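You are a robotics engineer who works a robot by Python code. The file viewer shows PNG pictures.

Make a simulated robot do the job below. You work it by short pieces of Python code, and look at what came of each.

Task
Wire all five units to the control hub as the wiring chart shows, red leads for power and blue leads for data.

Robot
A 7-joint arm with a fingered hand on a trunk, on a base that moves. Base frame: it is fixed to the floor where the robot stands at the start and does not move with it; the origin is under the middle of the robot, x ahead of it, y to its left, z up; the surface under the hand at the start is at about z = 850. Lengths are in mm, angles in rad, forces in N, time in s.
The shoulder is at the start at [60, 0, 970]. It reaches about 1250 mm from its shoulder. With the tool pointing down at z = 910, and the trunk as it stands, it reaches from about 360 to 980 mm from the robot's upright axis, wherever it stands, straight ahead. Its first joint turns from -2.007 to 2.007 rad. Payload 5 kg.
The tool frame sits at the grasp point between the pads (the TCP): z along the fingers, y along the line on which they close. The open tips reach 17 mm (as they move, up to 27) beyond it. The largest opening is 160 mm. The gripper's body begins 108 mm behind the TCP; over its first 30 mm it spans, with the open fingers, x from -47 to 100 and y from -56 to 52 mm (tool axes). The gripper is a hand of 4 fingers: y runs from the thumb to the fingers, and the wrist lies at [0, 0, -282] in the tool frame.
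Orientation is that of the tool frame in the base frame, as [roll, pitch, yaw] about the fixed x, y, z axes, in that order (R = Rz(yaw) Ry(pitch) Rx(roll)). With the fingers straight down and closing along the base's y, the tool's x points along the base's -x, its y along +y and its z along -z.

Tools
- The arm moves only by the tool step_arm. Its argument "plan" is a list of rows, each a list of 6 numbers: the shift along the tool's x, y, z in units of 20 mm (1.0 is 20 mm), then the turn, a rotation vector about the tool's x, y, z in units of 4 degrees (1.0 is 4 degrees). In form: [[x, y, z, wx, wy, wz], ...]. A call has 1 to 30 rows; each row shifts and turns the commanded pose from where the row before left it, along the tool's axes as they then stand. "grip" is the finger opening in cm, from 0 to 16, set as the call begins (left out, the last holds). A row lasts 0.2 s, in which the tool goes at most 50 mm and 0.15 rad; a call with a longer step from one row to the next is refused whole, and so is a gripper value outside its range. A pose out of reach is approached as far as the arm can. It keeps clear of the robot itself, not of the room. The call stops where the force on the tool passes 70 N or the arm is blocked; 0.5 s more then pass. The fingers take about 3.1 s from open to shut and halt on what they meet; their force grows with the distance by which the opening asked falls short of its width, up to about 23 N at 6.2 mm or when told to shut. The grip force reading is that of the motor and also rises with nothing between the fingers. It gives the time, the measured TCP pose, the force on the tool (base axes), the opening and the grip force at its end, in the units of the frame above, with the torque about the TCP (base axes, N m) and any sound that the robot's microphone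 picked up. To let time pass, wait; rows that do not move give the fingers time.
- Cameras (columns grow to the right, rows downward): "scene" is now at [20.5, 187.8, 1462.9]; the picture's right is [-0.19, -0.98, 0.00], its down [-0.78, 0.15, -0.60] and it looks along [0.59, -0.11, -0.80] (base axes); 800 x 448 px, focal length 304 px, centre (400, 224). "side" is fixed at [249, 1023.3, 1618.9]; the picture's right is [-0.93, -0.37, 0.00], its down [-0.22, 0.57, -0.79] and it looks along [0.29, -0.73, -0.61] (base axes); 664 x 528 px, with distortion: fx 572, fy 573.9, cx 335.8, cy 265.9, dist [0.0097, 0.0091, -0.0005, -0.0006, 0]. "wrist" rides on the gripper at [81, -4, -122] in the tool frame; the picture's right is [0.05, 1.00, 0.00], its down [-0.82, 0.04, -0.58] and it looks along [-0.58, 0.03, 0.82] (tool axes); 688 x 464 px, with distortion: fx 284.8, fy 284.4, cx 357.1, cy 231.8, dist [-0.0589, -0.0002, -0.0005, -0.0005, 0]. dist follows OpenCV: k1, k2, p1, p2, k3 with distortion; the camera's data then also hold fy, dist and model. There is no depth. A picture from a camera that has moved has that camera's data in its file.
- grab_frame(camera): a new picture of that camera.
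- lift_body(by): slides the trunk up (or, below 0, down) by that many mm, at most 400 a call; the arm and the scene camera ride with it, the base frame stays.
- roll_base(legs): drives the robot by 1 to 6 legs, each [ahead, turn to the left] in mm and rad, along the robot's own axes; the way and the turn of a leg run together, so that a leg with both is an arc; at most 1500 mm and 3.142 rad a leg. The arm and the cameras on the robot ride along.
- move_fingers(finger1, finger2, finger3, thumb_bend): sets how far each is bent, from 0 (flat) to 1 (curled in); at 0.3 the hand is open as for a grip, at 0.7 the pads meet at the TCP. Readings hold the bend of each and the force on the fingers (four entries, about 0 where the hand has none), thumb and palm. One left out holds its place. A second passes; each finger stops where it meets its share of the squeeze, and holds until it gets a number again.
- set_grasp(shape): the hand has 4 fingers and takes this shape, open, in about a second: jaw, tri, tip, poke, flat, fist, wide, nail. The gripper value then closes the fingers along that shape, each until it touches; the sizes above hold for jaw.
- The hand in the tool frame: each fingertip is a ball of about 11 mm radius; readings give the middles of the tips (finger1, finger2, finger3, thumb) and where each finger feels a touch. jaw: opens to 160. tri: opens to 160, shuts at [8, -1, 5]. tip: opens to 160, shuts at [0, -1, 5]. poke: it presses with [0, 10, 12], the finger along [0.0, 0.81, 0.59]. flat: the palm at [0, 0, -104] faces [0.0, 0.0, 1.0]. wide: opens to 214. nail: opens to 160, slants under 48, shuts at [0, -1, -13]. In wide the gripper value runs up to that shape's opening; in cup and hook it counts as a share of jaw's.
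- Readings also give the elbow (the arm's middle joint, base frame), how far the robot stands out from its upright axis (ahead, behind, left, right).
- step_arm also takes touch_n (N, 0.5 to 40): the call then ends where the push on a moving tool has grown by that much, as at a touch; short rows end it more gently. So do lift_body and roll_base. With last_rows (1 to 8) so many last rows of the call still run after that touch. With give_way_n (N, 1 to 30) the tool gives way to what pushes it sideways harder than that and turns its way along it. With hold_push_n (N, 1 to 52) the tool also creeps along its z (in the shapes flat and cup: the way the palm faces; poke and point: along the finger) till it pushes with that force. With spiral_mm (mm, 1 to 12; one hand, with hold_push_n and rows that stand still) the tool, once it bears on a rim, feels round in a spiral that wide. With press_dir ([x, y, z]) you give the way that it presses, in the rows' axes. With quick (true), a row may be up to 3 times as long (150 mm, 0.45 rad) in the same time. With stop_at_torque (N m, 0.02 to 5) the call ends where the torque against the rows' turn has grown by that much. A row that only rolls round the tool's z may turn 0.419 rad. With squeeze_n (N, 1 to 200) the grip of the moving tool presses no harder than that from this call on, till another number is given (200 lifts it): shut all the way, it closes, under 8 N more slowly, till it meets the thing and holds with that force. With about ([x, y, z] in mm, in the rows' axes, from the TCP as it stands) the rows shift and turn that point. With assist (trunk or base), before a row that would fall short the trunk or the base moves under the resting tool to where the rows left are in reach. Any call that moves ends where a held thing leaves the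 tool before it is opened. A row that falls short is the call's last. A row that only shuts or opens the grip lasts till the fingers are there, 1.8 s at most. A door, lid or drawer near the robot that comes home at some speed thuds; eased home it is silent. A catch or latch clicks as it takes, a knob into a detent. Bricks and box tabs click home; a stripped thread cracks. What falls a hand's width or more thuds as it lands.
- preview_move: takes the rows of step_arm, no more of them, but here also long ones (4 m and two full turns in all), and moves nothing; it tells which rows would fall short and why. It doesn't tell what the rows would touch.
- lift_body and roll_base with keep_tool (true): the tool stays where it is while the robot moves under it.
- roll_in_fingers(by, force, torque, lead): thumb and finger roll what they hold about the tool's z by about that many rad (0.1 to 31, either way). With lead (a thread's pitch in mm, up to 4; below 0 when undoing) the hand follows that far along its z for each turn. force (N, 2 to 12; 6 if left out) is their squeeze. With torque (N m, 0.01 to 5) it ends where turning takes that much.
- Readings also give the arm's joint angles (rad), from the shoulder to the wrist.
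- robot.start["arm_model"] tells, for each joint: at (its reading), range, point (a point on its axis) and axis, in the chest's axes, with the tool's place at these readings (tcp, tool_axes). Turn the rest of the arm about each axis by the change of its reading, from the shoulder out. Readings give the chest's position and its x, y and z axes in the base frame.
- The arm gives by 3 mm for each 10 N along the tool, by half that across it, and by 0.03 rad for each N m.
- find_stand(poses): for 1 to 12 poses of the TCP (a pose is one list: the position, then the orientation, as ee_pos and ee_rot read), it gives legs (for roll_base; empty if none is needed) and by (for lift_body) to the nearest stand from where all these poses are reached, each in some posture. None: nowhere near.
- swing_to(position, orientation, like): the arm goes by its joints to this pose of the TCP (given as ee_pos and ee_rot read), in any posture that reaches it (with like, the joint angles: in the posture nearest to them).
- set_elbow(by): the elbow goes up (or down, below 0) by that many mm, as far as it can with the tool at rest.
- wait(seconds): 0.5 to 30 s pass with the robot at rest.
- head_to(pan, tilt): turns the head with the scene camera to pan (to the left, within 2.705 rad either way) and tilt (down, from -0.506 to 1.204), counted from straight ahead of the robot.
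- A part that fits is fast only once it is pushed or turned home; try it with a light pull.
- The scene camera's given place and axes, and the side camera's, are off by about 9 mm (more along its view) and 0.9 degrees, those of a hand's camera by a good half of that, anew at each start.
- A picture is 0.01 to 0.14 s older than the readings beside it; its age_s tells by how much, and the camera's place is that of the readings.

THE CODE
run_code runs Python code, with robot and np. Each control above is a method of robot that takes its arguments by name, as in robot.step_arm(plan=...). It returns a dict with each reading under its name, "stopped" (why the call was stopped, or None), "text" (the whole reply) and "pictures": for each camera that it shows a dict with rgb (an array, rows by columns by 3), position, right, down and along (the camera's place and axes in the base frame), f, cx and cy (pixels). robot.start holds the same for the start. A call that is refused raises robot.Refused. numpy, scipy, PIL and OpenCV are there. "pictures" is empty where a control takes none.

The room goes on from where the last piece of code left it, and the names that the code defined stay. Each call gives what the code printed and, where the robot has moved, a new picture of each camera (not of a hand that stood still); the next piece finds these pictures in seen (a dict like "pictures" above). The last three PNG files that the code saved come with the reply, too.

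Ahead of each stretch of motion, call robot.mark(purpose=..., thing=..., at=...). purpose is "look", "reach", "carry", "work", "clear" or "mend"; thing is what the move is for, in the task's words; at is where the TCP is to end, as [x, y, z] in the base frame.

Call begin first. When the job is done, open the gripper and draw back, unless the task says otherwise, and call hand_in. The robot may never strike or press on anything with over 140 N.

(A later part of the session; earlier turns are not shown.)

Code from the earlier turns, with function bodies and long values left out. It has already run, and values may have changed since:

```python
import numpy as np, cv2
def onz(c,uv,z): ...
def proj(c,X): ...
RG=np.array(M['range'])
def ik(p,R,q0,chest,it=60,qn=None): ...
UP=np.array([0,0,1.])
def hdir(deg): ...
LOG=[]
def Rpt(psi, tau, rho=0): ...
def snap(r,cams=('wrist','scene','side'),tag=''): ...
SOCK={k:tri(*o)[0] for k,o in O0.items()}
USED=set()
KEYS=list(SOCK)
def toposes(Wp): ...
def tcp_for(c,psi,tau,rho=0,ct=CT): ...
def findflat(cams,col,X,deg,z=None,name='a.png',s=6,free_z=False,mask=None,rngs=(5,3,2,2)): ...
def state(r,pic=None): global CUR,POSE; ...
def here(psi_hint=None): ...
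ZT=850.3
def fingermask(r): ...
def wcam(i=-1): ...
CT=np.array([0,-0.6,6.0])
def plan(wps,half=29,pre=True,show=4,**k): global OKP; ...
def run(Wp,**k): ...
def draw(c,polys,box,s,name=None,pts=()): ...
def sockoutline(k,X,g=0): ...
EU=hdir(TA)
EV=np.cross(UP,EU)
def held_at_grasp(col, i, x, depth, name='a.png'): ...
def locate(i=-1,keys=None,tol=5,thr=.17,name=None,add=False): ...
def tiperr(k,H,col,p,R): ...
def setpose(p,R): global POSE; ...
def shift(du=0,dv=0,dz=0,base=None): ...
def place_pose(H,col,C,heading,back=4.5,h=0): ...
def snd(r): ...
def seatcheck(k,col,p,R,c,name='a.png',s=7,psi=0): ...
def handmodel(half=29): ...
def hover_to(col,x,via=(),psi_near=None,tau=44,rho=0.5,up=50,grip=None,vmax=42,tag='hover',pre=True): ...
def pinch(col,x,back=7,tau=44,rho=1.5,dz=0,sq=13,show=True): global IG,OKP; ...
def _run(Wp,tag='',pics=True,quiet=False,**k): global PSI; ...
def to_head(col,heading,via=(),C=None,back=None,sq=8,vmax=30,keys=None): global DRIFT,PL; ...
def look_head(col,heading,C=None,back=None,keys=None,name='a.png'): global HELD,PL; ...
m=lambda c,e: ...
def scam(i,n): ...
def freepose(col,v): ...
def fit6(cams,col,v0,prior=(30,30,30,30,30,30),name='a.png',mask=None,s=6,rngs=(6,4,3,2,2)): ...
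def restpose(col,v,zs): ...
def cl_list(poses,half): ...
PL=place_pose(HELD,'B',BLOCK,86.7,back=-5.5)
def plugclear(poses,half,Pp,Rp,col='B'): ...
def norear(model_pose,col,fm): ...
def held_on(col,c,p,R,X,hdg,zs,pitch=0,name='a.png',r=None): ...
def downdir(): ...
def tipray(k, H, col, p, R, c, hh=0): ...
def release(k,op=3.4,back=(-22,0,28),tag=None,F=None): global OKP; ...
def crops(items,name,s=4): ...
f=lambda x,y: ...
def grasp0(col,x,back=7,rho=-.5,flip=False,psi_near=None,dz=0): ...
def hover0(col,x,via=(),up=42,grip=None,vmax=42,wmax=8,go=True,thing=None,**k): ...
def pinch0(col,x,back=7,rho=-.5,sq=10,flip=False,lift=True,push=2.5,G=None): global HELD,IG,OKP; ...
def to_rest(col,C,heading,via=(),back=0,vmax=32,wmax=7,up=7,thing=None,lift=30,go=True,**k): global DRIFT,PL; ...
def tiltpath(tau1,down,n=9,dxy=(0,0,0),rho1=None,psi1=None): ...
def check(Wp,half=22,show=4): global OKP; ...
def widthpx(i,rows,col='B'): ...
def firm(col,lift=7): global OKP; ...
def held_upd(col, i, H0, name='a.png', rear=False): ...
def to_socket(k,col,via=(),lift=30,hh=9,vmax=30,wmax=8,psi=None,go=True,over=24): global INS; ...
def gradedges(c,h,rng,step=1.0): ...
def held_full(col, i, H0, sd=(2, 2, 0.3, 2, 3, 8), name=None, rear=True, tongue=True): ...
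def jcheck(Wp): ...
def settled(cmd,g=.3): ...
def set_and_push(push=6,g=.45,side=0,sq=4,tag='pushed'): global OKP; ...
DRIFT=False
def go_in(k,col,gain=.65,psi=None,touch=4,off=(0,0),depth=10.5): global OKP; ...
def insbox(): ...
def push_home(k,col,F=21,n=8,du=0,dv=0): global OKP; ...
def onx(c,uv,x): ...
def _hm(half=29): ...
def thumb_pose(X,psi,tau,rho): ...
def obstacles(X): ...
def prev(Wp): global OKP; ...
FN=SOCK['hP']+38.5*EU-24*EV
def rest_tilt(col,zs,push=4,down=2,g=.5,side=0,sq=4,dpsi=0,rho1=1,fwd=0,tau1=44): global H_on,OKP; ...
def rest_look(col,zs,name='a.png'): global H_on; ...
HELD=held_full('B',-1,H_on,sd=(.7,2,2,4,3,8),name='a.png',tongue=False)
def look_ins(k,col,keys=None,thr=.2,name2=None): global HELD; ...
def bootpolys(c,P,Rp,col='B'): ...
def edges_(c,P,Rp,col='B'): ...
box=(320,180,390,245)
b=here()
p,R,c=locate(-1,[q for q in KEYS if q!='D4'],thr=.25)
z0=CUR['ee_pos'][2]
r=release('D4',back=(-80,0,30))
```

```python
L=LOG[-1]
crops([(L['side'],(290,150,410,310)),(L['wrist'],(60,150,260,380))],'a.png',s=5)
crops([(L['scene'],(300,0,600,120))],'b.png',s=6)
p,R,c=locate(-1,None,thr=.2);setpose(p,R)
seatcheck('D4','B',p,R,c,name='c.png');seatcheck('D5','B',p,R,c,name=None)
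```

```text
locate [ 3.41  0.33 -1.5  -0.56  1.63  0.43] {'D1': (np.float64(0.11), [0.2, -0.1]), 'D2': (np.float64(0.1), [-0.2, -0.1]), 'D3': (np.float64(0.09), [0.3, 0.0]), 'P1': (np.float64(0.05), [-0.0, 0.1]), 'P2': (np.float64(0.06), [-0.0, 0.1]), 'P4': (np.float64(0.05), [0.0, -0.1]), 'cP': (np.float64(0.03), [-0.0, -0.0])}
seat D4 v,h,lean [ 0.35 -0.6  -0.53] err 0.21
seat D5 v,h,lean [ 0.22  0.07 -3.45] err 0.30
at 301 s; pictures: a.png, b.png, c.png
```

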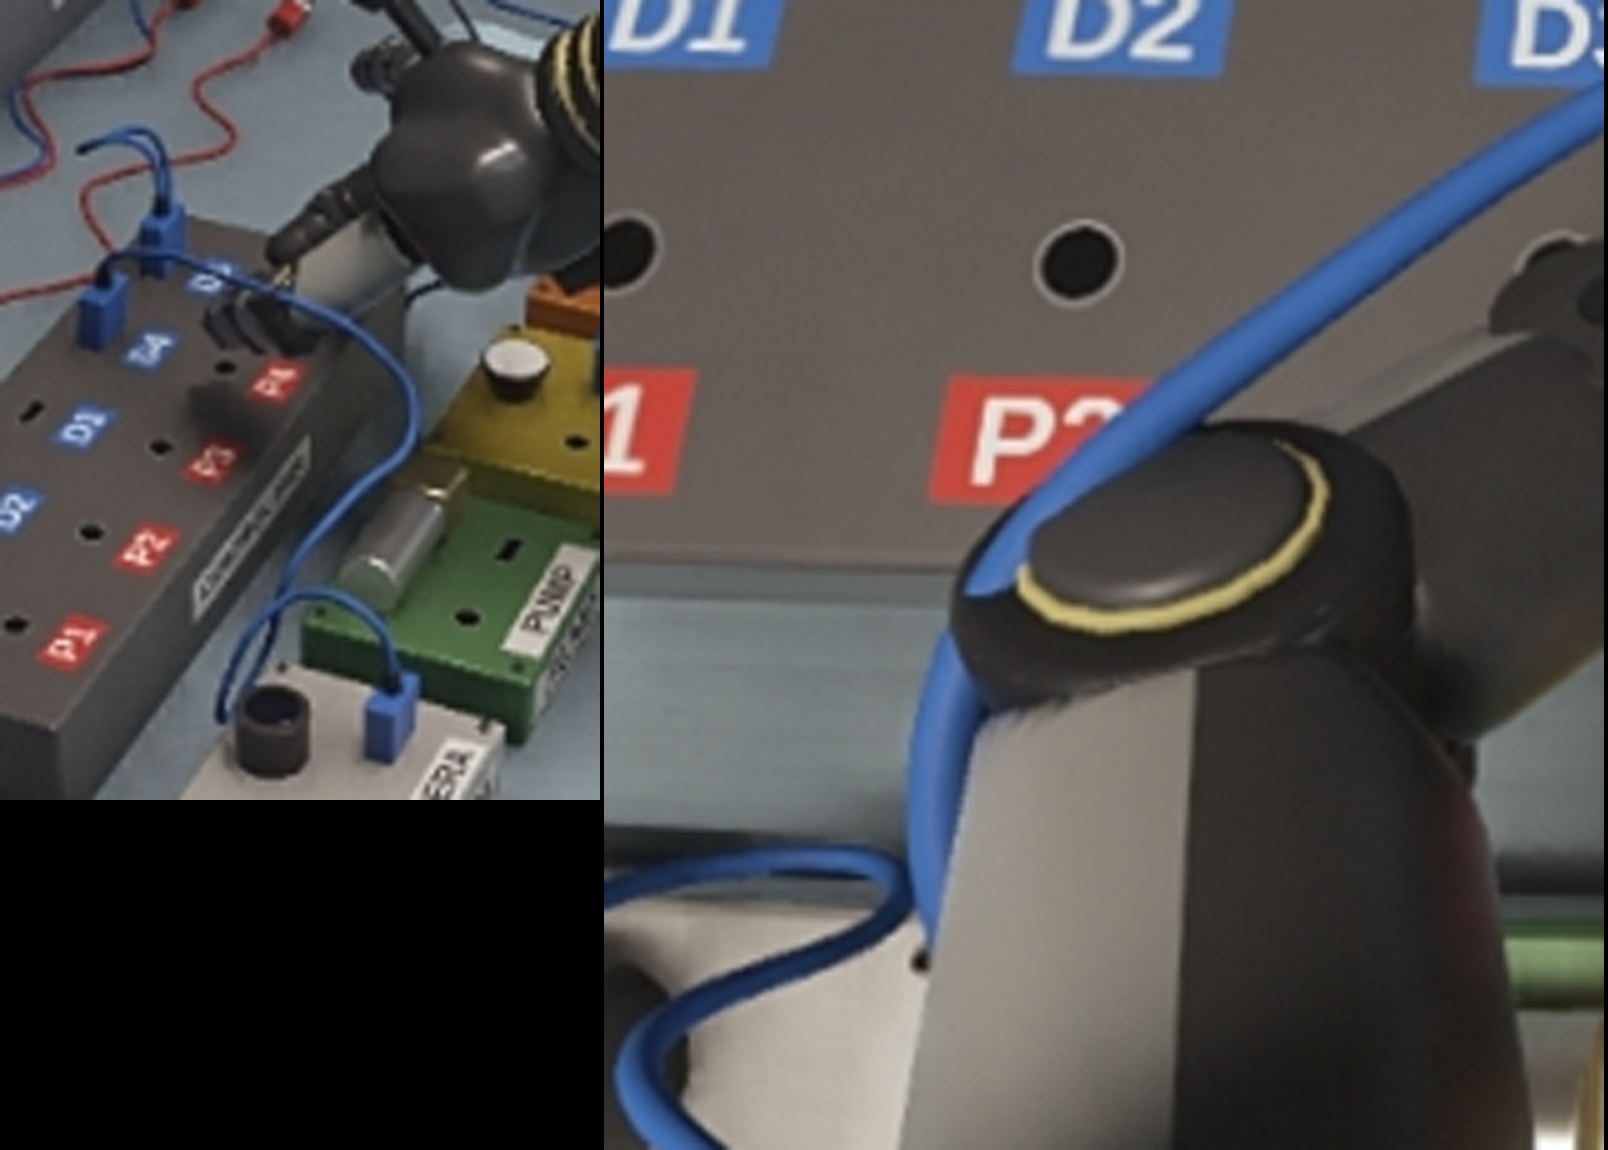

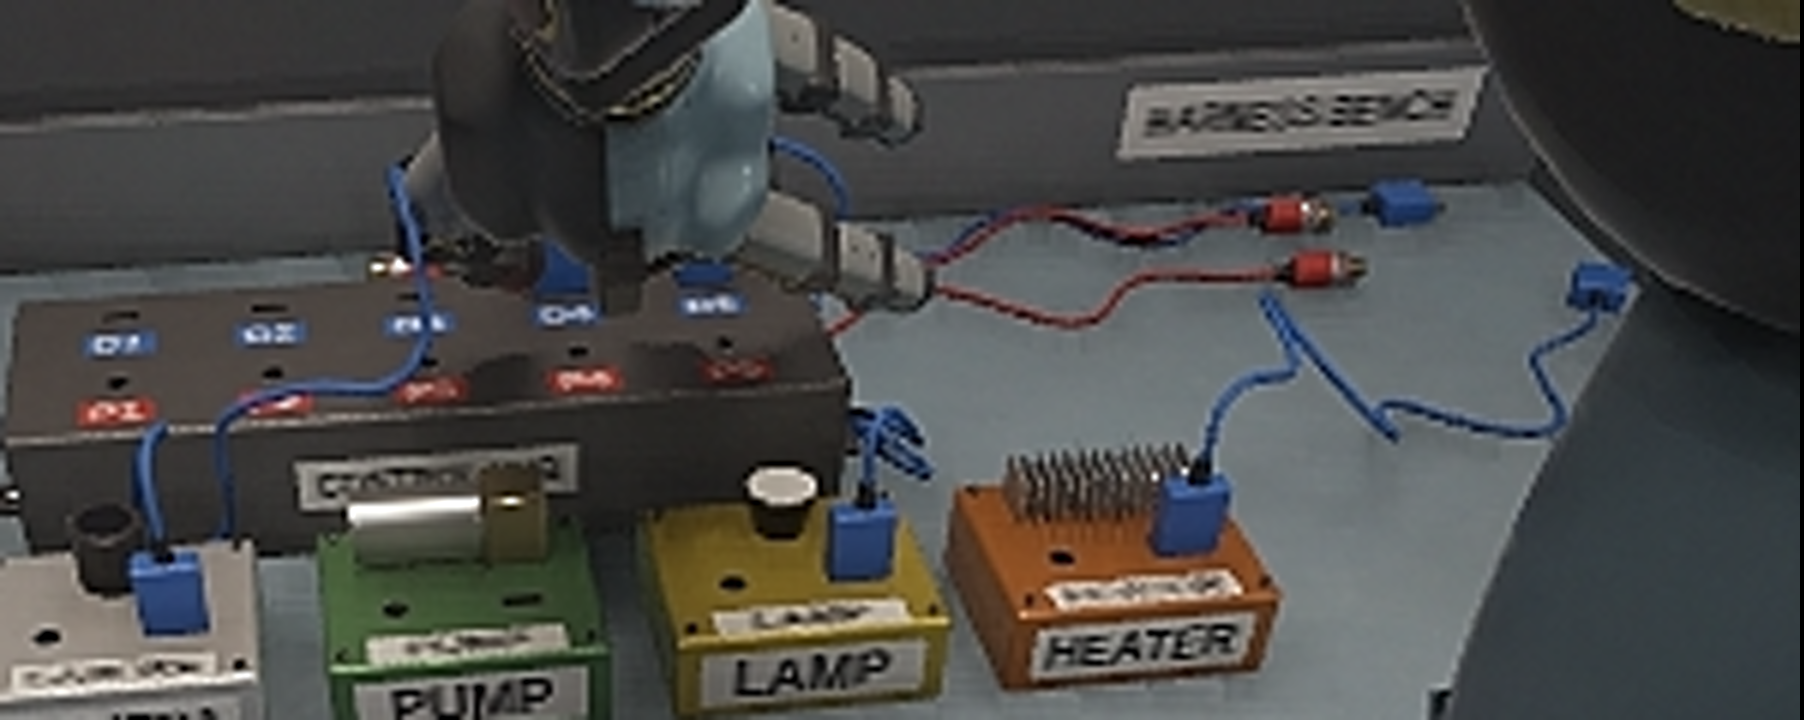

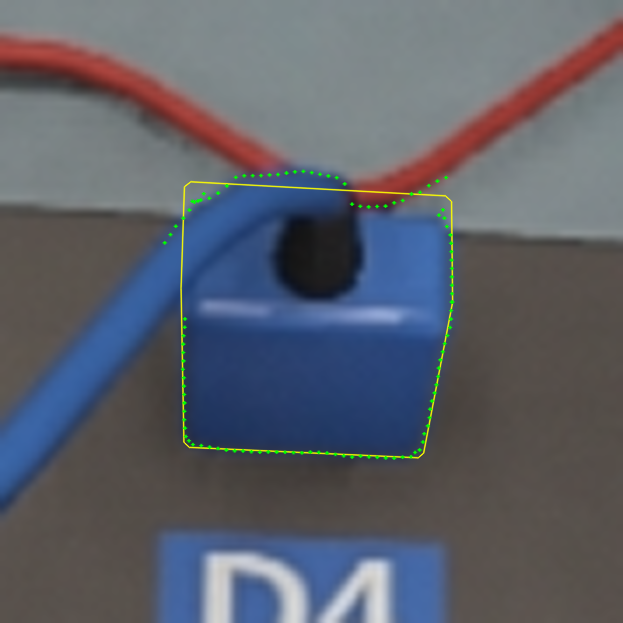

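```python
x=findflat([scam(-1,'side'),scam(-1,'scene')],'B',(716,-512),-1,name='a.png',s=8)
xb=np.array([716,-512,-1.])
via=[np.r_[604,-35,985,-185,44,2],np.r_[640,-260,1020,-184,20,1]]
Wp=hover0('B',xb,via,go=False,psi_near=-183);jcheck(Wp)
```

```text
plug [ 719.62 -518.82  -31.59] err 0.25 [28, 28]
grasp [ 708.95 -512.92  869.2  -183.      0.     -0.5 ] [(np.float64(0.7), 'table', 'nail'), (np.float64(71.2), 'wall', 'cam'), (np.float64(77.5), 'board', 'cam'), (np.float64(282.9), 'unit h', 'thumb')]
clear: hub/nail 31.4@0, hub/thumb 34.6@0, hub/f3 34.9@0, hub/f2 37.6@0
17 rows; would fall short: row 12, 13, 14, 15, 16 (row 12: the arm is stretched; short by 10.0 mm and 0.017 rad; no clear posture reaches the last pose from here; it does with the base 200.0 mm ahead and 0.0 to the left and the trunk moved by 150.0; with assist the robot looks for a place from which the rows are in reach)
joint margins [1.38 0.43 1.93 0.   2.23 0.03 0.96] j2min 0.11 ikerr 0.398 end [ 0.57  1.16 -0.64  0.03  0.63  1.97  1.01]
at 301 s; pictures: scene, wrist, side, a.png
```

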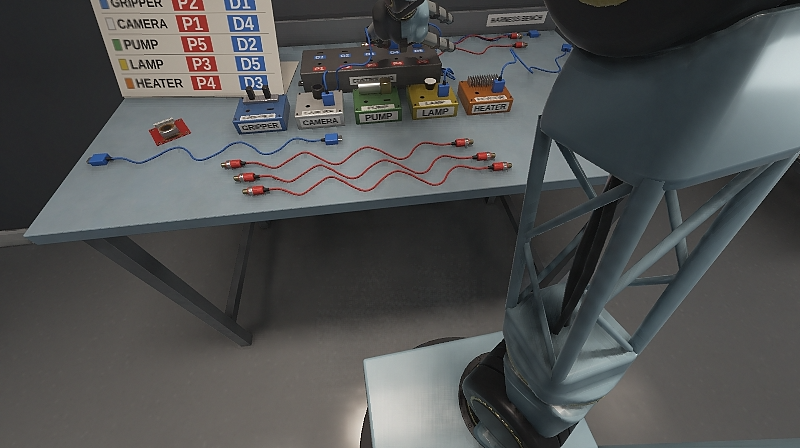

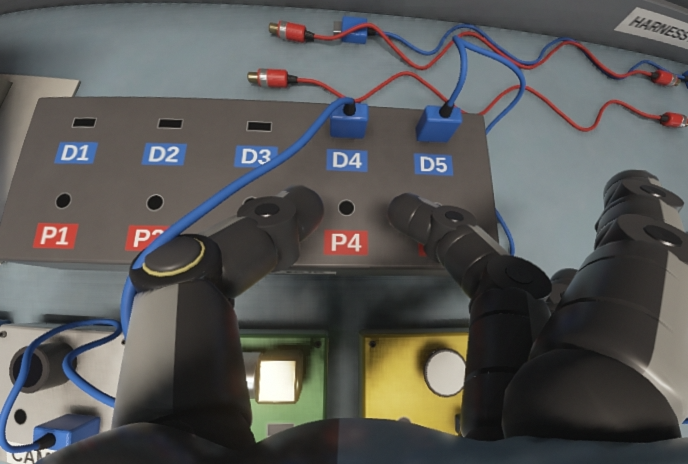

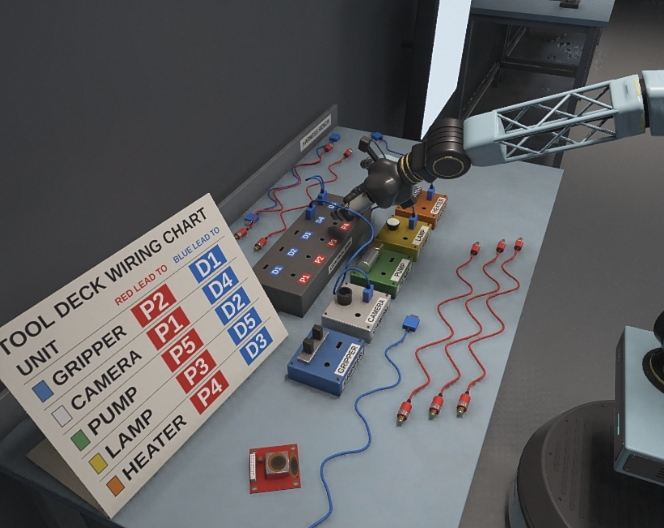

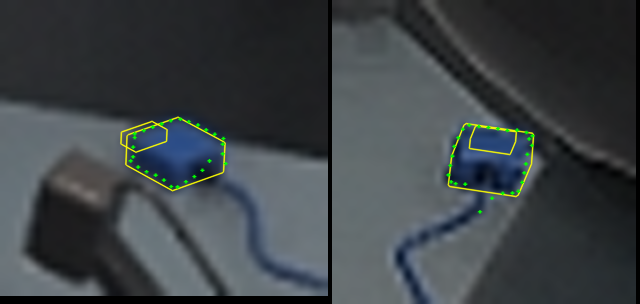

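```python
def margin(w,ch,q0=None):
    p,R=w[:3],Rpt(*w[3:6]);best=-9;bq=None
    az=np.arctan2(p[1]-ch[1],p[0]-ch[0])
    for q in ([q0] if q0 is not None else [])+[[az,.5,0,1.5,0,1.,np.clip(s,-2.9,2.9)] for s in(-2,0,2)]+[[az-.5,.3,-.4,1.7,-.3,.4,s] for s in(-1,2)]:
        q,e=ik(p,R,q,ch,it=60)
        if e<1e-3:
            m=np.minimum(q-RG[:,0],RG[:,1]-q);m[1]-=.1;m[3]-=.15
            if m[:6].min()>best: best=m[:6].min();bq=q
    return best,bq
KP={'B4a':[709,-513,869,-183,0,0],'B4aUp':[709,-513,940,-183,0,0],'B5b':[810,-460,869,-274,0,0],'R4b':[762,-379,869,-276,0,0],'R4a':[788,102,869,-95,0,0],'R5a':[847,85,869,-95,0,0],
'fins0':[513,-166,925,-81,0,0],'fins-':[513,-166,920,-81,-44,0],'finsF':[513,-166,920,-103,44,0],
'D3':[700,101,945,0,-46,0],'D1A':[711,233,945,-185,46,0],'gP':[508,409,920,0,-46,0],'pD':[489,90,920,0,-46,0],'pDA':[489,90,920,-185,46,0],'hP':[476,-129,920,0,-46,0],'P1':[649,237,945,0,-46,0],
'R3a':[274,379,869,-95,0,0],'R3b':[245,-102,869,-95,0,0],'B1b':[403,232,869,-91,0,0]}
print('chest      ',' '.join('%6s'%k for k in KP))
for cx,cz in((-198,791),(-198,900),(-198,970),(-198,1100),(-100,791),(-100,900),(-100,970),(-100,1100),(-30,791),(-30,900),(-30,1000),(-30,1100)):
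    ch=np.array([cx,0,cz]);print('%5d %5d'%(cx,cz),' '.join('%6.2f'%max(margin(np.array(w,float),ch)[0],-.99) for w in KP.values()))
```

```text
chest          B4a  B4aUp    B5b    R4b    R4a    R5a  fins0  fins-  finsF     D3    D1A     gP     pD    pDA     hP     P1    R3a    R3b    B1b
 -198   791  -0.99  -0.99  -0.99  -0.99  -0.99  -0.99   0.60   0.65   0.53   0.53   0.80   0.50   0.14   0.15   0.13   0.51   0.43   0.04   0.45
 -198   900  -0.99  -0.99  -0.99  -0.99  -0.99  -0.99   0.68   0.60   0.72   0.61   0.83   0.55   0.14   0.16   0.14   0.60   0.47   0.11   0.54
 -198   970  -0.99  -0.99  -0.99  -0.99   0.35  -0.99   0.73   0.54   0.78   0.62   0.76   0.49   0.08   0.09   0.07   0.58   0.41   0.03   0.48
 -198  1100  -0.99  -0.99  -0.99  -0.99   0.50  -0.99   0.66   0.49   0.73   0.56   0.70   0.45   0.03   0.04   0.02   0.52   0.34  -0.05   0.41
 -100   791  -0.99  -0.99  -0.99   0.23   0.48   0.15   0.44   0.41   0.49   0.34   0.62   0.45  -0.06  -0.05  -0.08   0.34   0.24  -0.99   0.25
 -100   900   0.42   0.07  -0.99   0.54   0.70   0.55   0.51   0.35   0.59   0.43   0.57   0.38  -0.05  -0.04  -0.05   0.42   0.31  -0.07   0.33
 -100   970   0.56   0.42  -0.99   0.67   0.82   0.67   0.50   0.29   0.55   0.36   0.51   0.32  -0.12  -0.11  -0.12   0.35   0.24  -0.99   0.26
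 -100  1100   0.67   0.63  -0.99   0.79   1.01   0.77   0.40   0.24   0.50   0.30   0.45   0.27  -0.99  -0.99  -0.99   0.29   0.17  -0.99   0.19
  -30   791   0.42   0.20  -0.99   0.48   0.61   0.51   0.26   0.17   0.40   0.21   0.43   0.29  -0.99  -0.99  -0.99   0.21   0.14  -0.99   0.12
  -30   900   0.65   0.51   0.45   0.69   0.82   0.73   0.37   0.19   0.46   0.27   0.41   0.28  -0.99  -0.99  -0.99   0.27   0.22  -0.99   0.20
  -30  1000   0.82   0.70   0.62   0.85   0.95   0.89   0.31   0.11   0.38   0.18   0.33   0.20  -0.99  -0.99  -0.99   0.18   0.12  -0.99   0.10
  -30  1100   0.97   0.87   0.69   0.99   0.93   1.04   0.24   0.07   0.35   0.13   0.29   0.17  -0.99  -0.99  -0.99   0.14   0.07  -0.99   0.04
at 301 s; pictures: none, as the robot has not moved
```

```python
Wp=plan([np.r_[602,-40,982,-185,45,2],np.r_[570,-250,1020,-184,22,1],np.r_[558,-440,985,-183,3,0],np.r_[553,-508,930,-183,0,-.5]],29,pre=False,vmax=42,wmax=7,blend=45);jcheck(Wp)
robot.mark(purpose='reach',thing='blue lead of the heater, free plug',at=[709,-513,869])
r=run(Wp,pics=False,grip=3.6)
r=state(robot.lift_body(by=110));print(r['stopped'],r['ee_pos'],r['chest position'])
r=state(robot.roll_base(legs=[[155,0]]));print(r['stopped'],r['ee_pos'],r['chest position'],r['robot x, y, heading'],snd(r))
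snap(r,tag='rolled');print(here())
```

```text
clear: hub/nail 31.5@0, hub/thumb 34.6@0, hub/f3 34.9@0, hub/f2 37.6@0
joint margins [1.41 0.42 2.13 0.4  2.49 0.19 0.96] j2min 0.10 ikerr 0.000 end [ 0.54  0.92 -0.42  0.43  0.35  1.82  0.9 ]
t 305.1 stop None pos [ 553.1 -478.6  949.6] psi/tau/roll [176.9   1.3  -0.5] F [-1.1  0.  -0.8] open 35.1 gf 0.0
  bend [0.02, 0.61, 0.01, 0.61] ff [0.0, 0.1, 0.0, 0.0, 0.0, 0.0] tips [0.1, 28.7, 5.3] [-0.2, -31.2, 4.7] q [ 0.48  0.83 -0.41  0.57  0.33  1.76  0.92]
  miss [ 1.68 30.15 18.87 -0.19  1.3  -0.05] []
None [553.7, -478.5, 1059.9] [-198.7, 1.1, 899.5]
None [707.6, -481.7, 1058.3] [-43.7, -1.0, 900.9] [-42.6, 0.1, -0.009] []
[ 708.27 -481.56 1059.14 -183.24    1.25   -0.47]
at 309 s; pictures: scene, wrist, side
```

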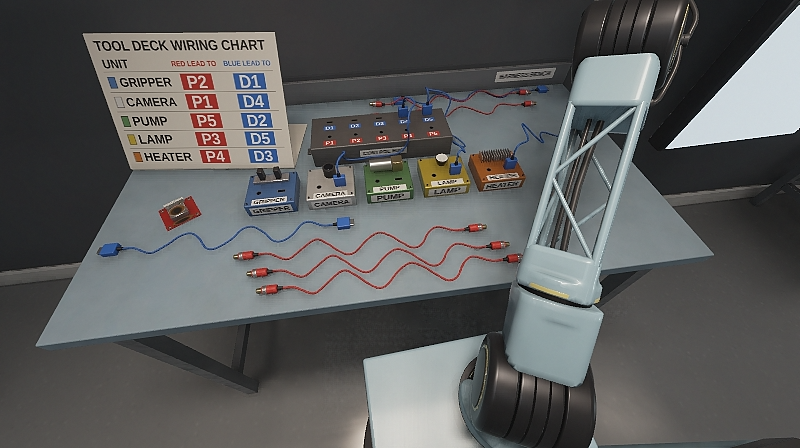

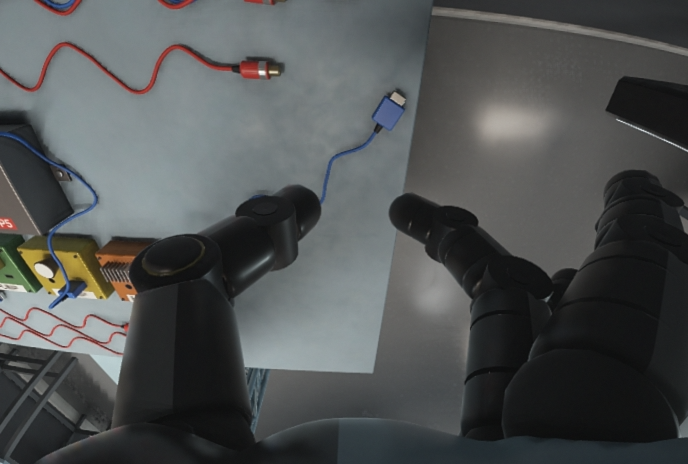

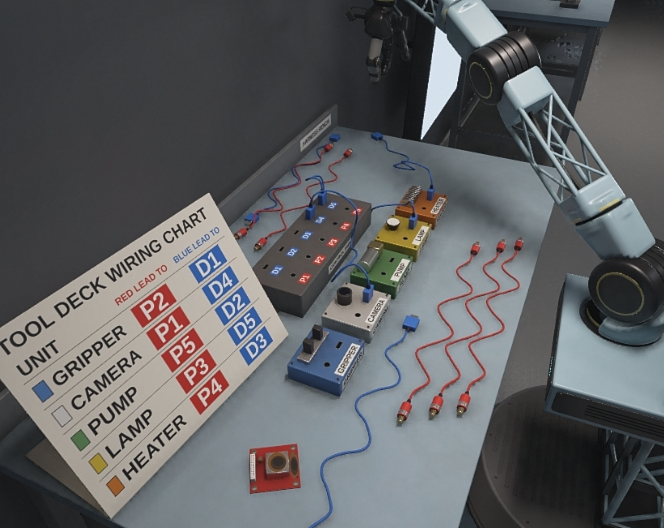

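```python
c=wcam(-1);X=onz(c,(388,113),ZT+6.3);print(X)
x=findflat([c],'B',X[:2],-30,name='a.png',mask=fingermask(CUR),rngs=(8,5,3,2,2))
e1,e2=onz(c,(431,20),ZT),onz(c,(409,160),ZT);print('edge',e1,e2)
Wp=hover0('B',x,go=False,psi_near=-200,vmax=36);jcheck(Wp)
```

```text
[ 718.01 -514.5   856.6 ]
plug [ 717.37 -513.86  -31.55] err 0.33 [87]
edge [ 804.66 -552.09  850.3 ] [ 662.16 -543.94  850.3 ]
grasp [ 710.83 -511.07  869.2  -213.55    0.     -0.5 ] [(np.float64(0.7), 'table', 'nail'), (np.float64(72.7), 'wall', 'cam'), (np.float64(78.7), 'board', 'cam'), (np.float64(300.2), 'unit h', 'body')]
clear: table/nail 42.7@7, table/f2 43.6@7, table/thumb 44.7@7, table/f3 65.2@7
7 rows; every row is in reach
joint margins [1.47 1.15 2.05 0.52 2.46 0.24 1.65] j2min 0.84 ikerr 0.000 end [ 0.43  0.88 -0.52  0.85  0.4   1.49  1.35]
at 309 s; pictures: scene, wrist, side, a.png
```

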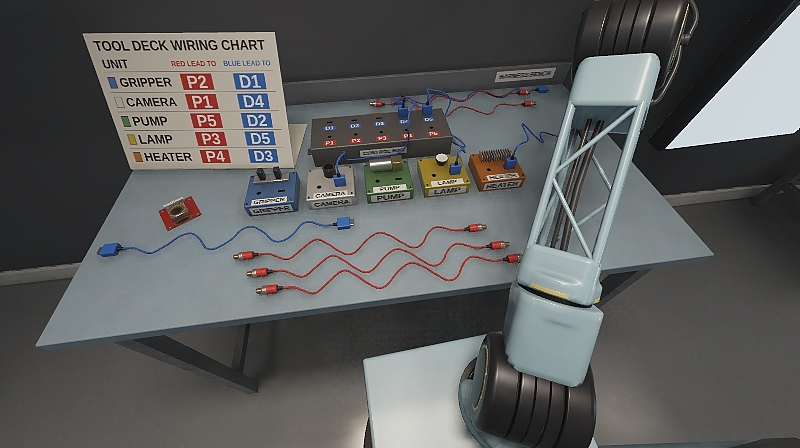

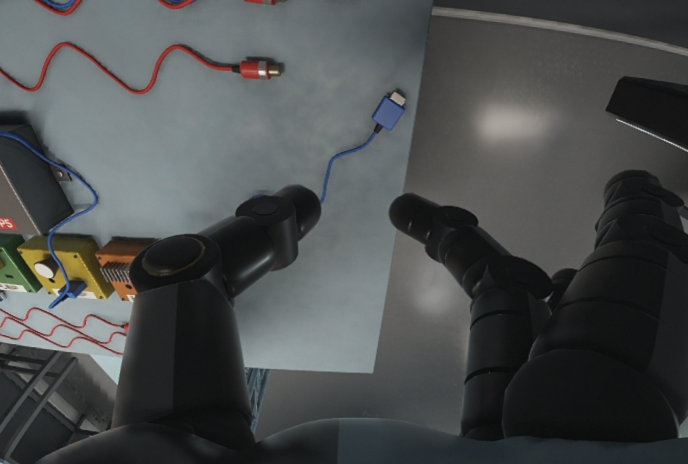

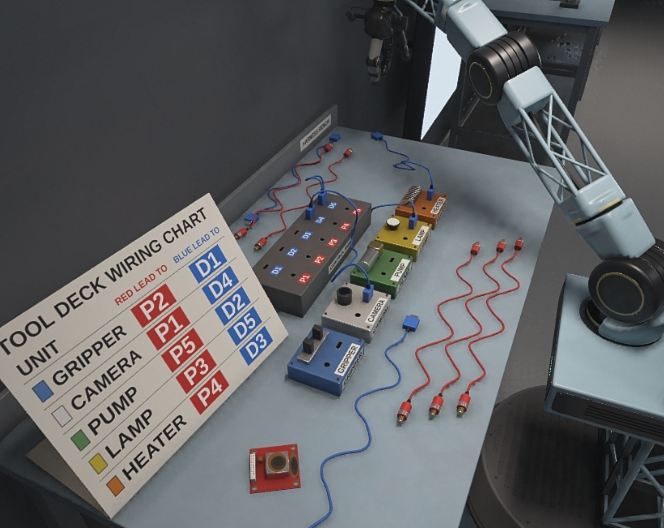

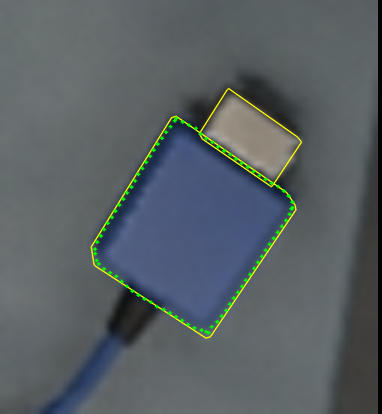

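```python
robot.mark(purpose='reach',thing='blue lead of the heater, free plug',at=[711,-511,869])
r=run(Wp,tag='hover')
x=findflat([wcam(-1)],'B',x[:2],x[2],name='a.png',mask=fingermask(r),rngs=(8,5,3,2,2))
```

```text
t 310.5 stop None pos [ 710.3 -510.9  910.9] psi/tau/roll [146.3  -0.1  -0.7] F [ 1.4 -0.2  0.1] open 35.1 gf 0.0
  bend [0.02, 0.61, 0.01, 0.61] ff [0.1, 0.0, 0.1, 0.1, 0.0, 0.1] tips [0.1, 28.7, 5.3] [-0.2, -31.2, 4.7] q [ 0.42  0.87 -0.5   0.86  0.39  1.48  1.35]
  miss [ 0.59 -0.08 -0.23 -0.06 -0.   -0.28] []
plug [ 716.45 -512.81  -31.45] err 0.13 [125]
at 311 s; pictures: scene, wrist, side, a.png
```

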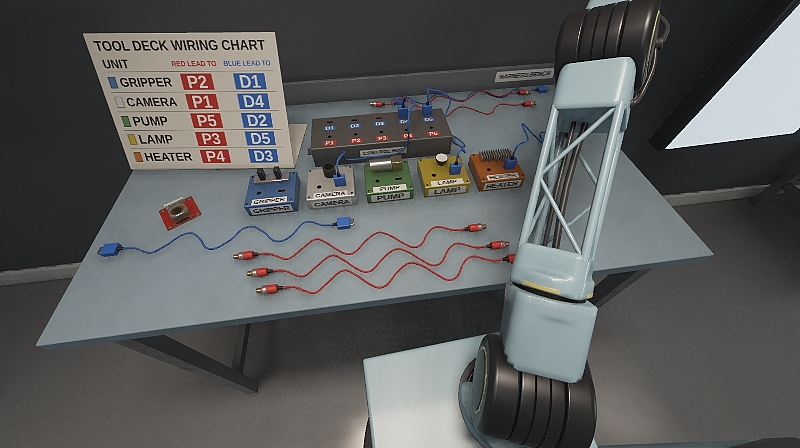

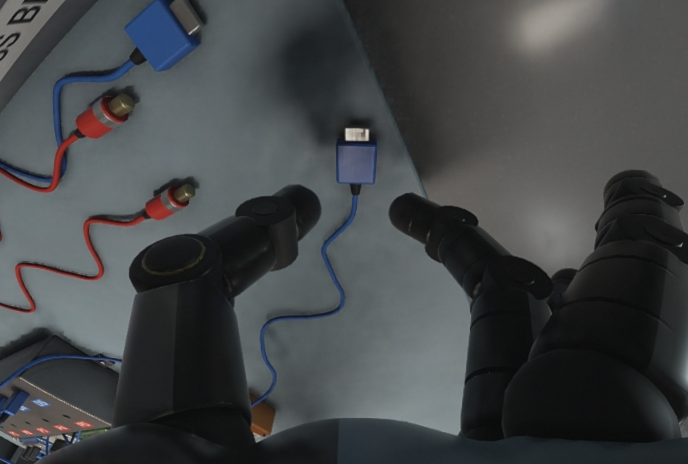

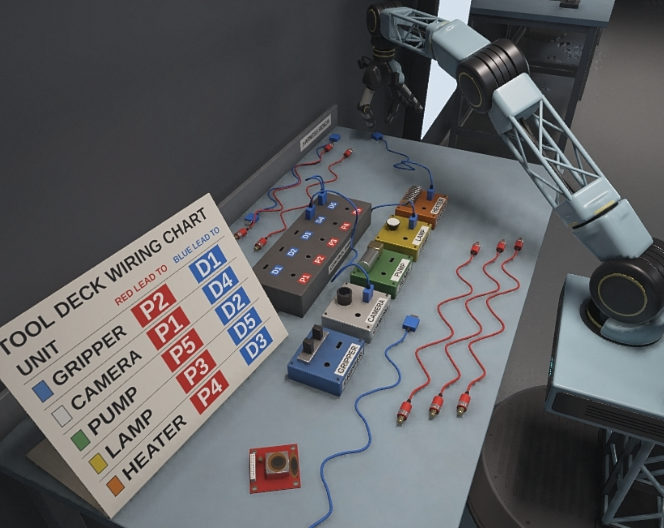

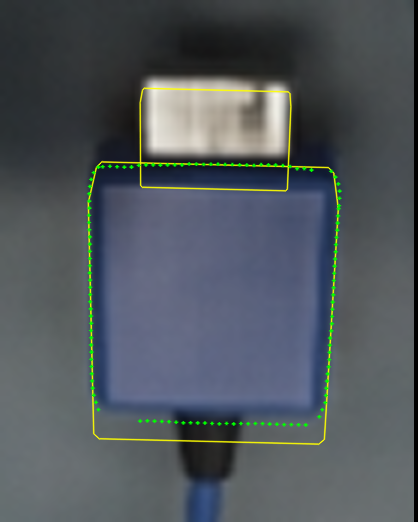

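```python
x[:2]+=1.9*hdir(x[2])[:2];settled(Wp[-1]);print(x)
r=pinch0('B',x,back=6.8,sq=8)
HELD=held_at_grasp('B',IG,x,18.7)
```

```text
[ 718.07 -513.8   -31.45]
touch True [None, [-5.6, 26.6, 19.1], None, None] off [-0.25 -1.21  0.42 -0.19  0.26  0.28]
t 315.6 stop None pos [ 709.6 -512.1  868.3] psi/tau/roll [146.3   0.2  -0.3] F [0.24 0.36 2.2 ] open 23.3 gf 8.1
  bend [0.25, 0.66, 0.19, 0.63] ff [0.0, 8.0, 0.0, 0.0, 9.1, 0.0] tips [-0.3, 19.7, 6.8] [-0.4, -24.0, 3.3] q [ 0.41  0.88 -0.5   0.94  0.39  1.4   1.34]
[None, [-0.1, 12.1, 7.2], None, [-0.9, -17.2, 8.0]]
held [ 7.36 -1.99 12.45] axis [ 1.   -0.02  0.01] w [-0.02 -1.    0.01] err 0.24 85 pose-depth 18.8
at 316 s; pictures: scene, wrist, side, a.png
```

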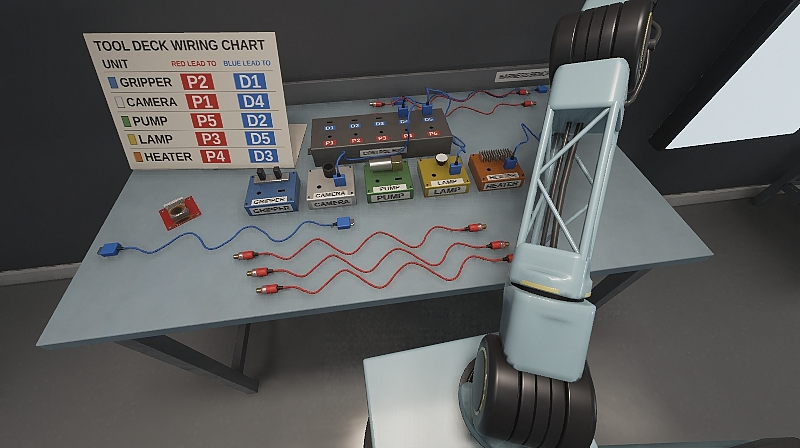

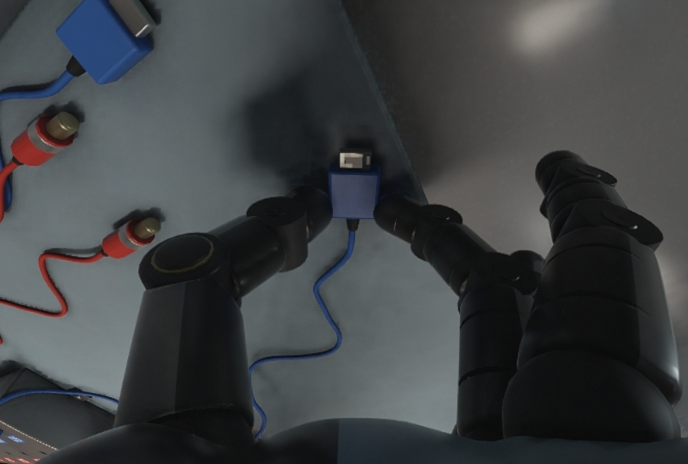

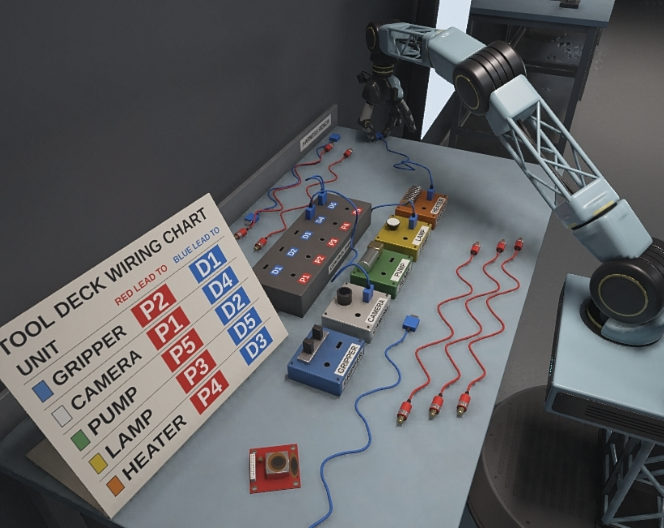

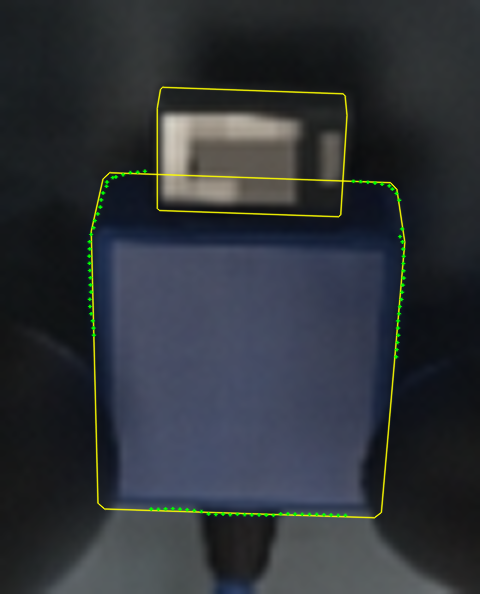

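```python
def finC(v,u=38.5): return np.r_[(SOCK['hP']+u*EU+v*EV)[:2],904.9]
def restcl(col,C,hd,rho=1,H=None):
    global DRIFT
    H=HELD if H is None else H;P=place_pose(H,col,C,hd,0);DRIFT=True
    ps=[tcp_for(P[:3]+Rpt(*P[3:])@CT-6*UP,P[3],t*np.sign(H[1][0,0]),rho) for t in(0,22,44)]
    l=cl_list(toposes(ps),22 if col=='B' else 18)[:4];DRIFT=False;return [(float(a),b,c) for a,b,c in l]
for v in(-35,-24,-12,-5):
    for hd in(87,100): print(v,hd,restcl('B',finC(v),hd))
print(FN)
```

```text
-35 87 [(-6.4, 'plug hD', 'thumb'), (-1.3, 'feat h', 'thumb'), (8.7, 'unit h', 'nail'), (32.6, 'table', 'f3d')]
-35 100 [(-3.0, 'feat h', 'thumb'), (-2.9, 'plug hD', 'thumb'), (8.7, 'unit h', 'nail'), (32.6, 'table', 'f3d')]
-24 87 [(-6.4, 'plug hD', 'thumb'), (-1.3, 'feat h', 'thumb'), (8.7, 'unit h', 'nail'), (32.6, 'table', 'f3d')]
-24 100 [(-3.4, 'plug hD', 'thumb'), (-3.0, 'feat h', 'thumb'), (8.7, 'unit h', 'nail'), (32.6, 'table', 'f3d')]
-12 87 [(-2.7, 'plug hD', 'thumb'), (-1.3, 'feat h', 'thumb'), (8.7, 'unit h', 'nail'), (32.6, 'table', 'f3d')]
-12 100 [(-3.4, 'plug hD', 'thumb'), (-3.0, 'feat h', 'thumb'), (8.7, 'unit h', 'nail'), (21.9, 'hub', 'f1d')]
-5 87 [(-1.3, 'feat h', 'thumb'), (2.2, 'plug hD', 'thumb'), (8.7, 'unit h', 'nail'), (32.6, 'table', 'f3d')]
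-5 100 [(-3.4, 'plug hD', 'thumb'), (-3.0, 'feat h', 'thumb'), (8.7, 'unit h', 'nail'), (15.0, 'hub', 'f1d')]
[ 513.67 -155.47  904.9 ]
at 316 s; pictures: none, as the robot has not moved
```

```python
for v in(-3,2,6):
    for hd in(78,83,87,93): print(v,hd,restcl('B',finC(v),hd)[:3])
```

```text
-3 78 [(-0.5, 'feat h', 'thumb'), (7.8, 'plug hD', 'thumb'), (8.7, 'unit h', 'nail')]
-3 83 [(-0.9, 'feat h', 'thumb'), (5.3, 'plug hD', 'thumb'), (8.7, 'unit h', 'nail')]
-3 87 [(-1.3, 'feat h', 'thumb'), (3.4, 'plug hD', 'thumb'), (8.7, 'unit h', 'nail')]
-3 93 [(-2.0, 'feat h', 'thumb'), (1.4, 'plug hD', 'thumb'), (8.7, 'unit h', 'nail')]
2 78 [(-0.5, 'feat h', 'thumb'), (8.7, 'unit h', 'nail'), (10.3, 'plug hD', 'thumb')]
2 83 [(-0.9, 'feat h', 'thumb'), (8.7, 'plug hD', 'thumb'), (8.7, 'unit h', 'nail')]
2 87 [(-1.3, 'feat h', 'thumb'), (7.1, 'plug hD', 'thumb'), (8.7, 'unit h', 'nail')]
2 93 [(-2.0, 'feat h', 'thumb'), (3.2, 'plug hD', 'thumb'), (8.7, 'unit h', 'nail')]
6 78 [(-0.5, 'feat h', 'thumb'), (8.7, 'unit h', 'nail'), (12.7, 'plug hD', 'thumb')]
6 83 [(-0.9, 'feat h', 'thumb'), (8.7, 'unit h', 'nail'), (11.3, 'plug hD', 'thumb')]
6 87 [(-1.3, 'feat h', 'thumb'), (8.7, 'unit h', 'nail'), (9.4, 'plug hD', 'thumb')]
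6 93 [(-2.0, 'feat h', 'thumb'), (6.5, 'plug hD', 'thumb'), (8.7, 'unit h', 'nail')]
at 316 s; pictures: none, as the robot has not moved
```

```python
C=finC(0)
r=to_rest('B',C,85,via=[np.r_[660,-420,960,-185,0,0],np.r_[560,-230,985,-115,0,0]],thing='blue lead of the heater')
p,R,c=locate(-1,None,thr=.15);setpose(p,R);HELD=held_full('B',-1,HELD,name='a.png')
PL0=PL.copy();PL=place_pose(HELD,'B',C,85,0);print(PL-PL0,here()-PL)
```

```text
place [ 516.29 -139.11  923.6   -96.29    0.29   -0.29] [(np.float64(-2.0), 'feat h', 'thumb'), (np.float64(5.9), 'plug hD', 'thumb'), (np.float64(7.5), 'unit h', 'nail'), (np.float64(28.4), 'table', 'f3d')]
clear: table/nail 0.4@0, table/f2 1.7@0, table/thumb 2.4@0, table/f3d 4.2@0
23 rows; every row is in reach
t 320.7 stop None pos [ 514.  -141.1  929.1] psi/tau/roll [-96.2   0.2  -0.7] F [-0.2 -0.4 -1.1] open 23.6 gf 7.8
  bend [0.27, 0.66, 0.22, 0.63] ff [0.1, 7.1, 0.1, 0.0, 6.9, 0.1] tips [-0.3, 19.7, 6.8] [0.2, -23.9, 4.0] q [ 0.14  0.1  -0.13  1.96  0.02  1.09 -0.18]
  miss [-2.82 -0.39 -1.1   0.04 -0.17 -0.47] []
[None, [0.2, 12.0, 5.8], None, [-0.1, -13.7, 4.8]]
locate [ 1.81  1.46  0.52 -1.37  1.5   0.04] {'hP': (np.float64(0.03), [0.0, 0.0])}
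full [ 0.6  -0.15 -0.04 -0.25  0.46  6.32 -0.01] held [ 7.2  -1.86 13.27] axis [ 0.99 -0.03  0.12] w [-0.03 -1.    0.01] 73 45 err 0.24
[-0.24 -1.25 -0.07 -0.41  6.31 -0.41] [-0.65 -0.92  6.47  0.5  -6.55  0.02]
at 321 s; pictures: scene, wrist, side, a.png
```

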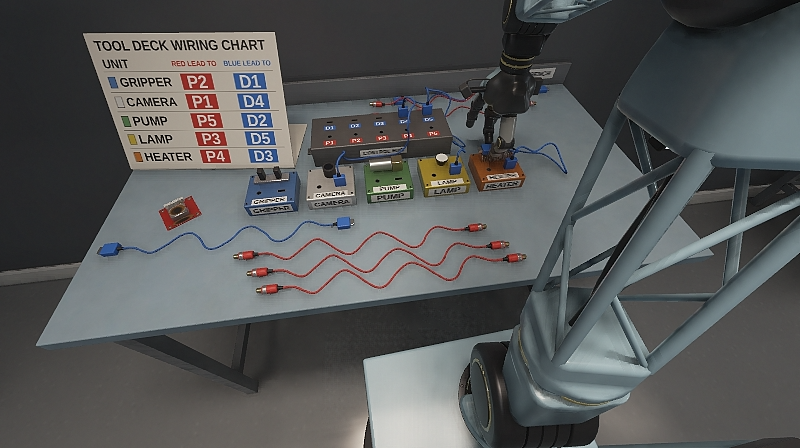

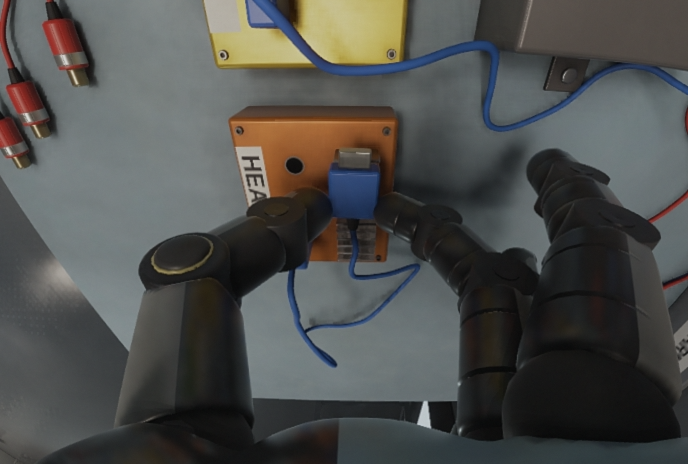

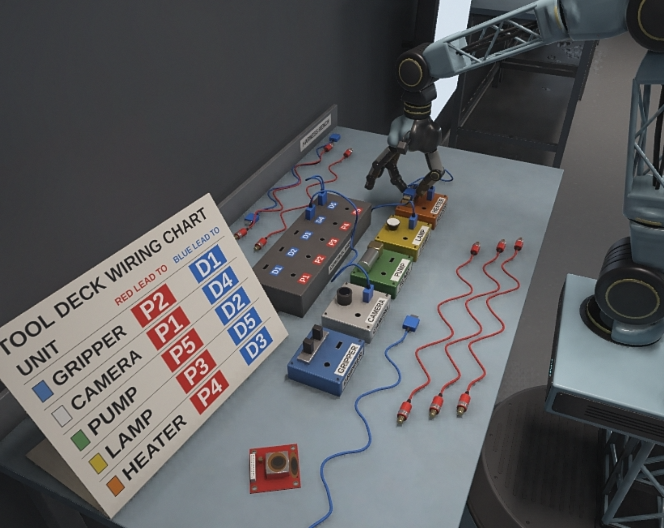

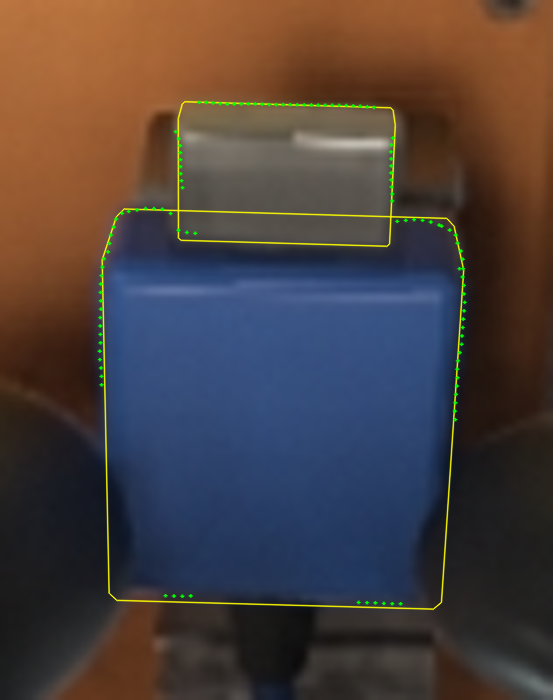

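```python
PL=PL0.copy();PL[:2]+=[-.2,-.8]
hp=rest_tilt('B',904.9,push=4,down=2,g=.5,side=0)
```

```text
contact True dz -2.2 dxy [-2.61  0.19]
t 325.9 stop None pos [ 514.3 -143.   914.2] psi/tau/roll [-96.2  44.1   1.1] F [-0.6  0.6  0.6] open 20.6 gf 4.2
  bend [0.19, 0.66, 0.19, 0.64] ff [0.0, 1.8, 0.1, 0.1, 1.7, 0.0] tips [0.1, 17.5, 6.0] [-0.5, -22.7, 3.3] q [ 0.47  0.3  -0.16  1.93  0.71  1.42 -0.85]
  miss [ 0.94  0.7   1.17 -0.05  0.11  0.07] []
[None, [-0.2, 11.3, 4.9], None, [1.0, -13.8, 4.2]]
locate [ 1.08  0.33 -0.31 -0.12  1.22  0.96] {'P5': (np.float64(0.07), [0.0, 0.0])}
full [-0.08  1.19 -0.18  0.23  3.89 -4.4   0.19] held [ 6.64 -2.29 10.38] axis [ 0.77 -0.07  0.64] w [-0.03 -1.   -0.06] 80 43 err 0.06
pinch height 5.3 plug ypr [87.53 -4.41  0.08] tips [array([ -9.1, -19.2,  -0.3]), array([-8.7, 21. ,  0.3])] lowest -0.6
at 326 s; pictures: scene, wrist, side, a.png
```

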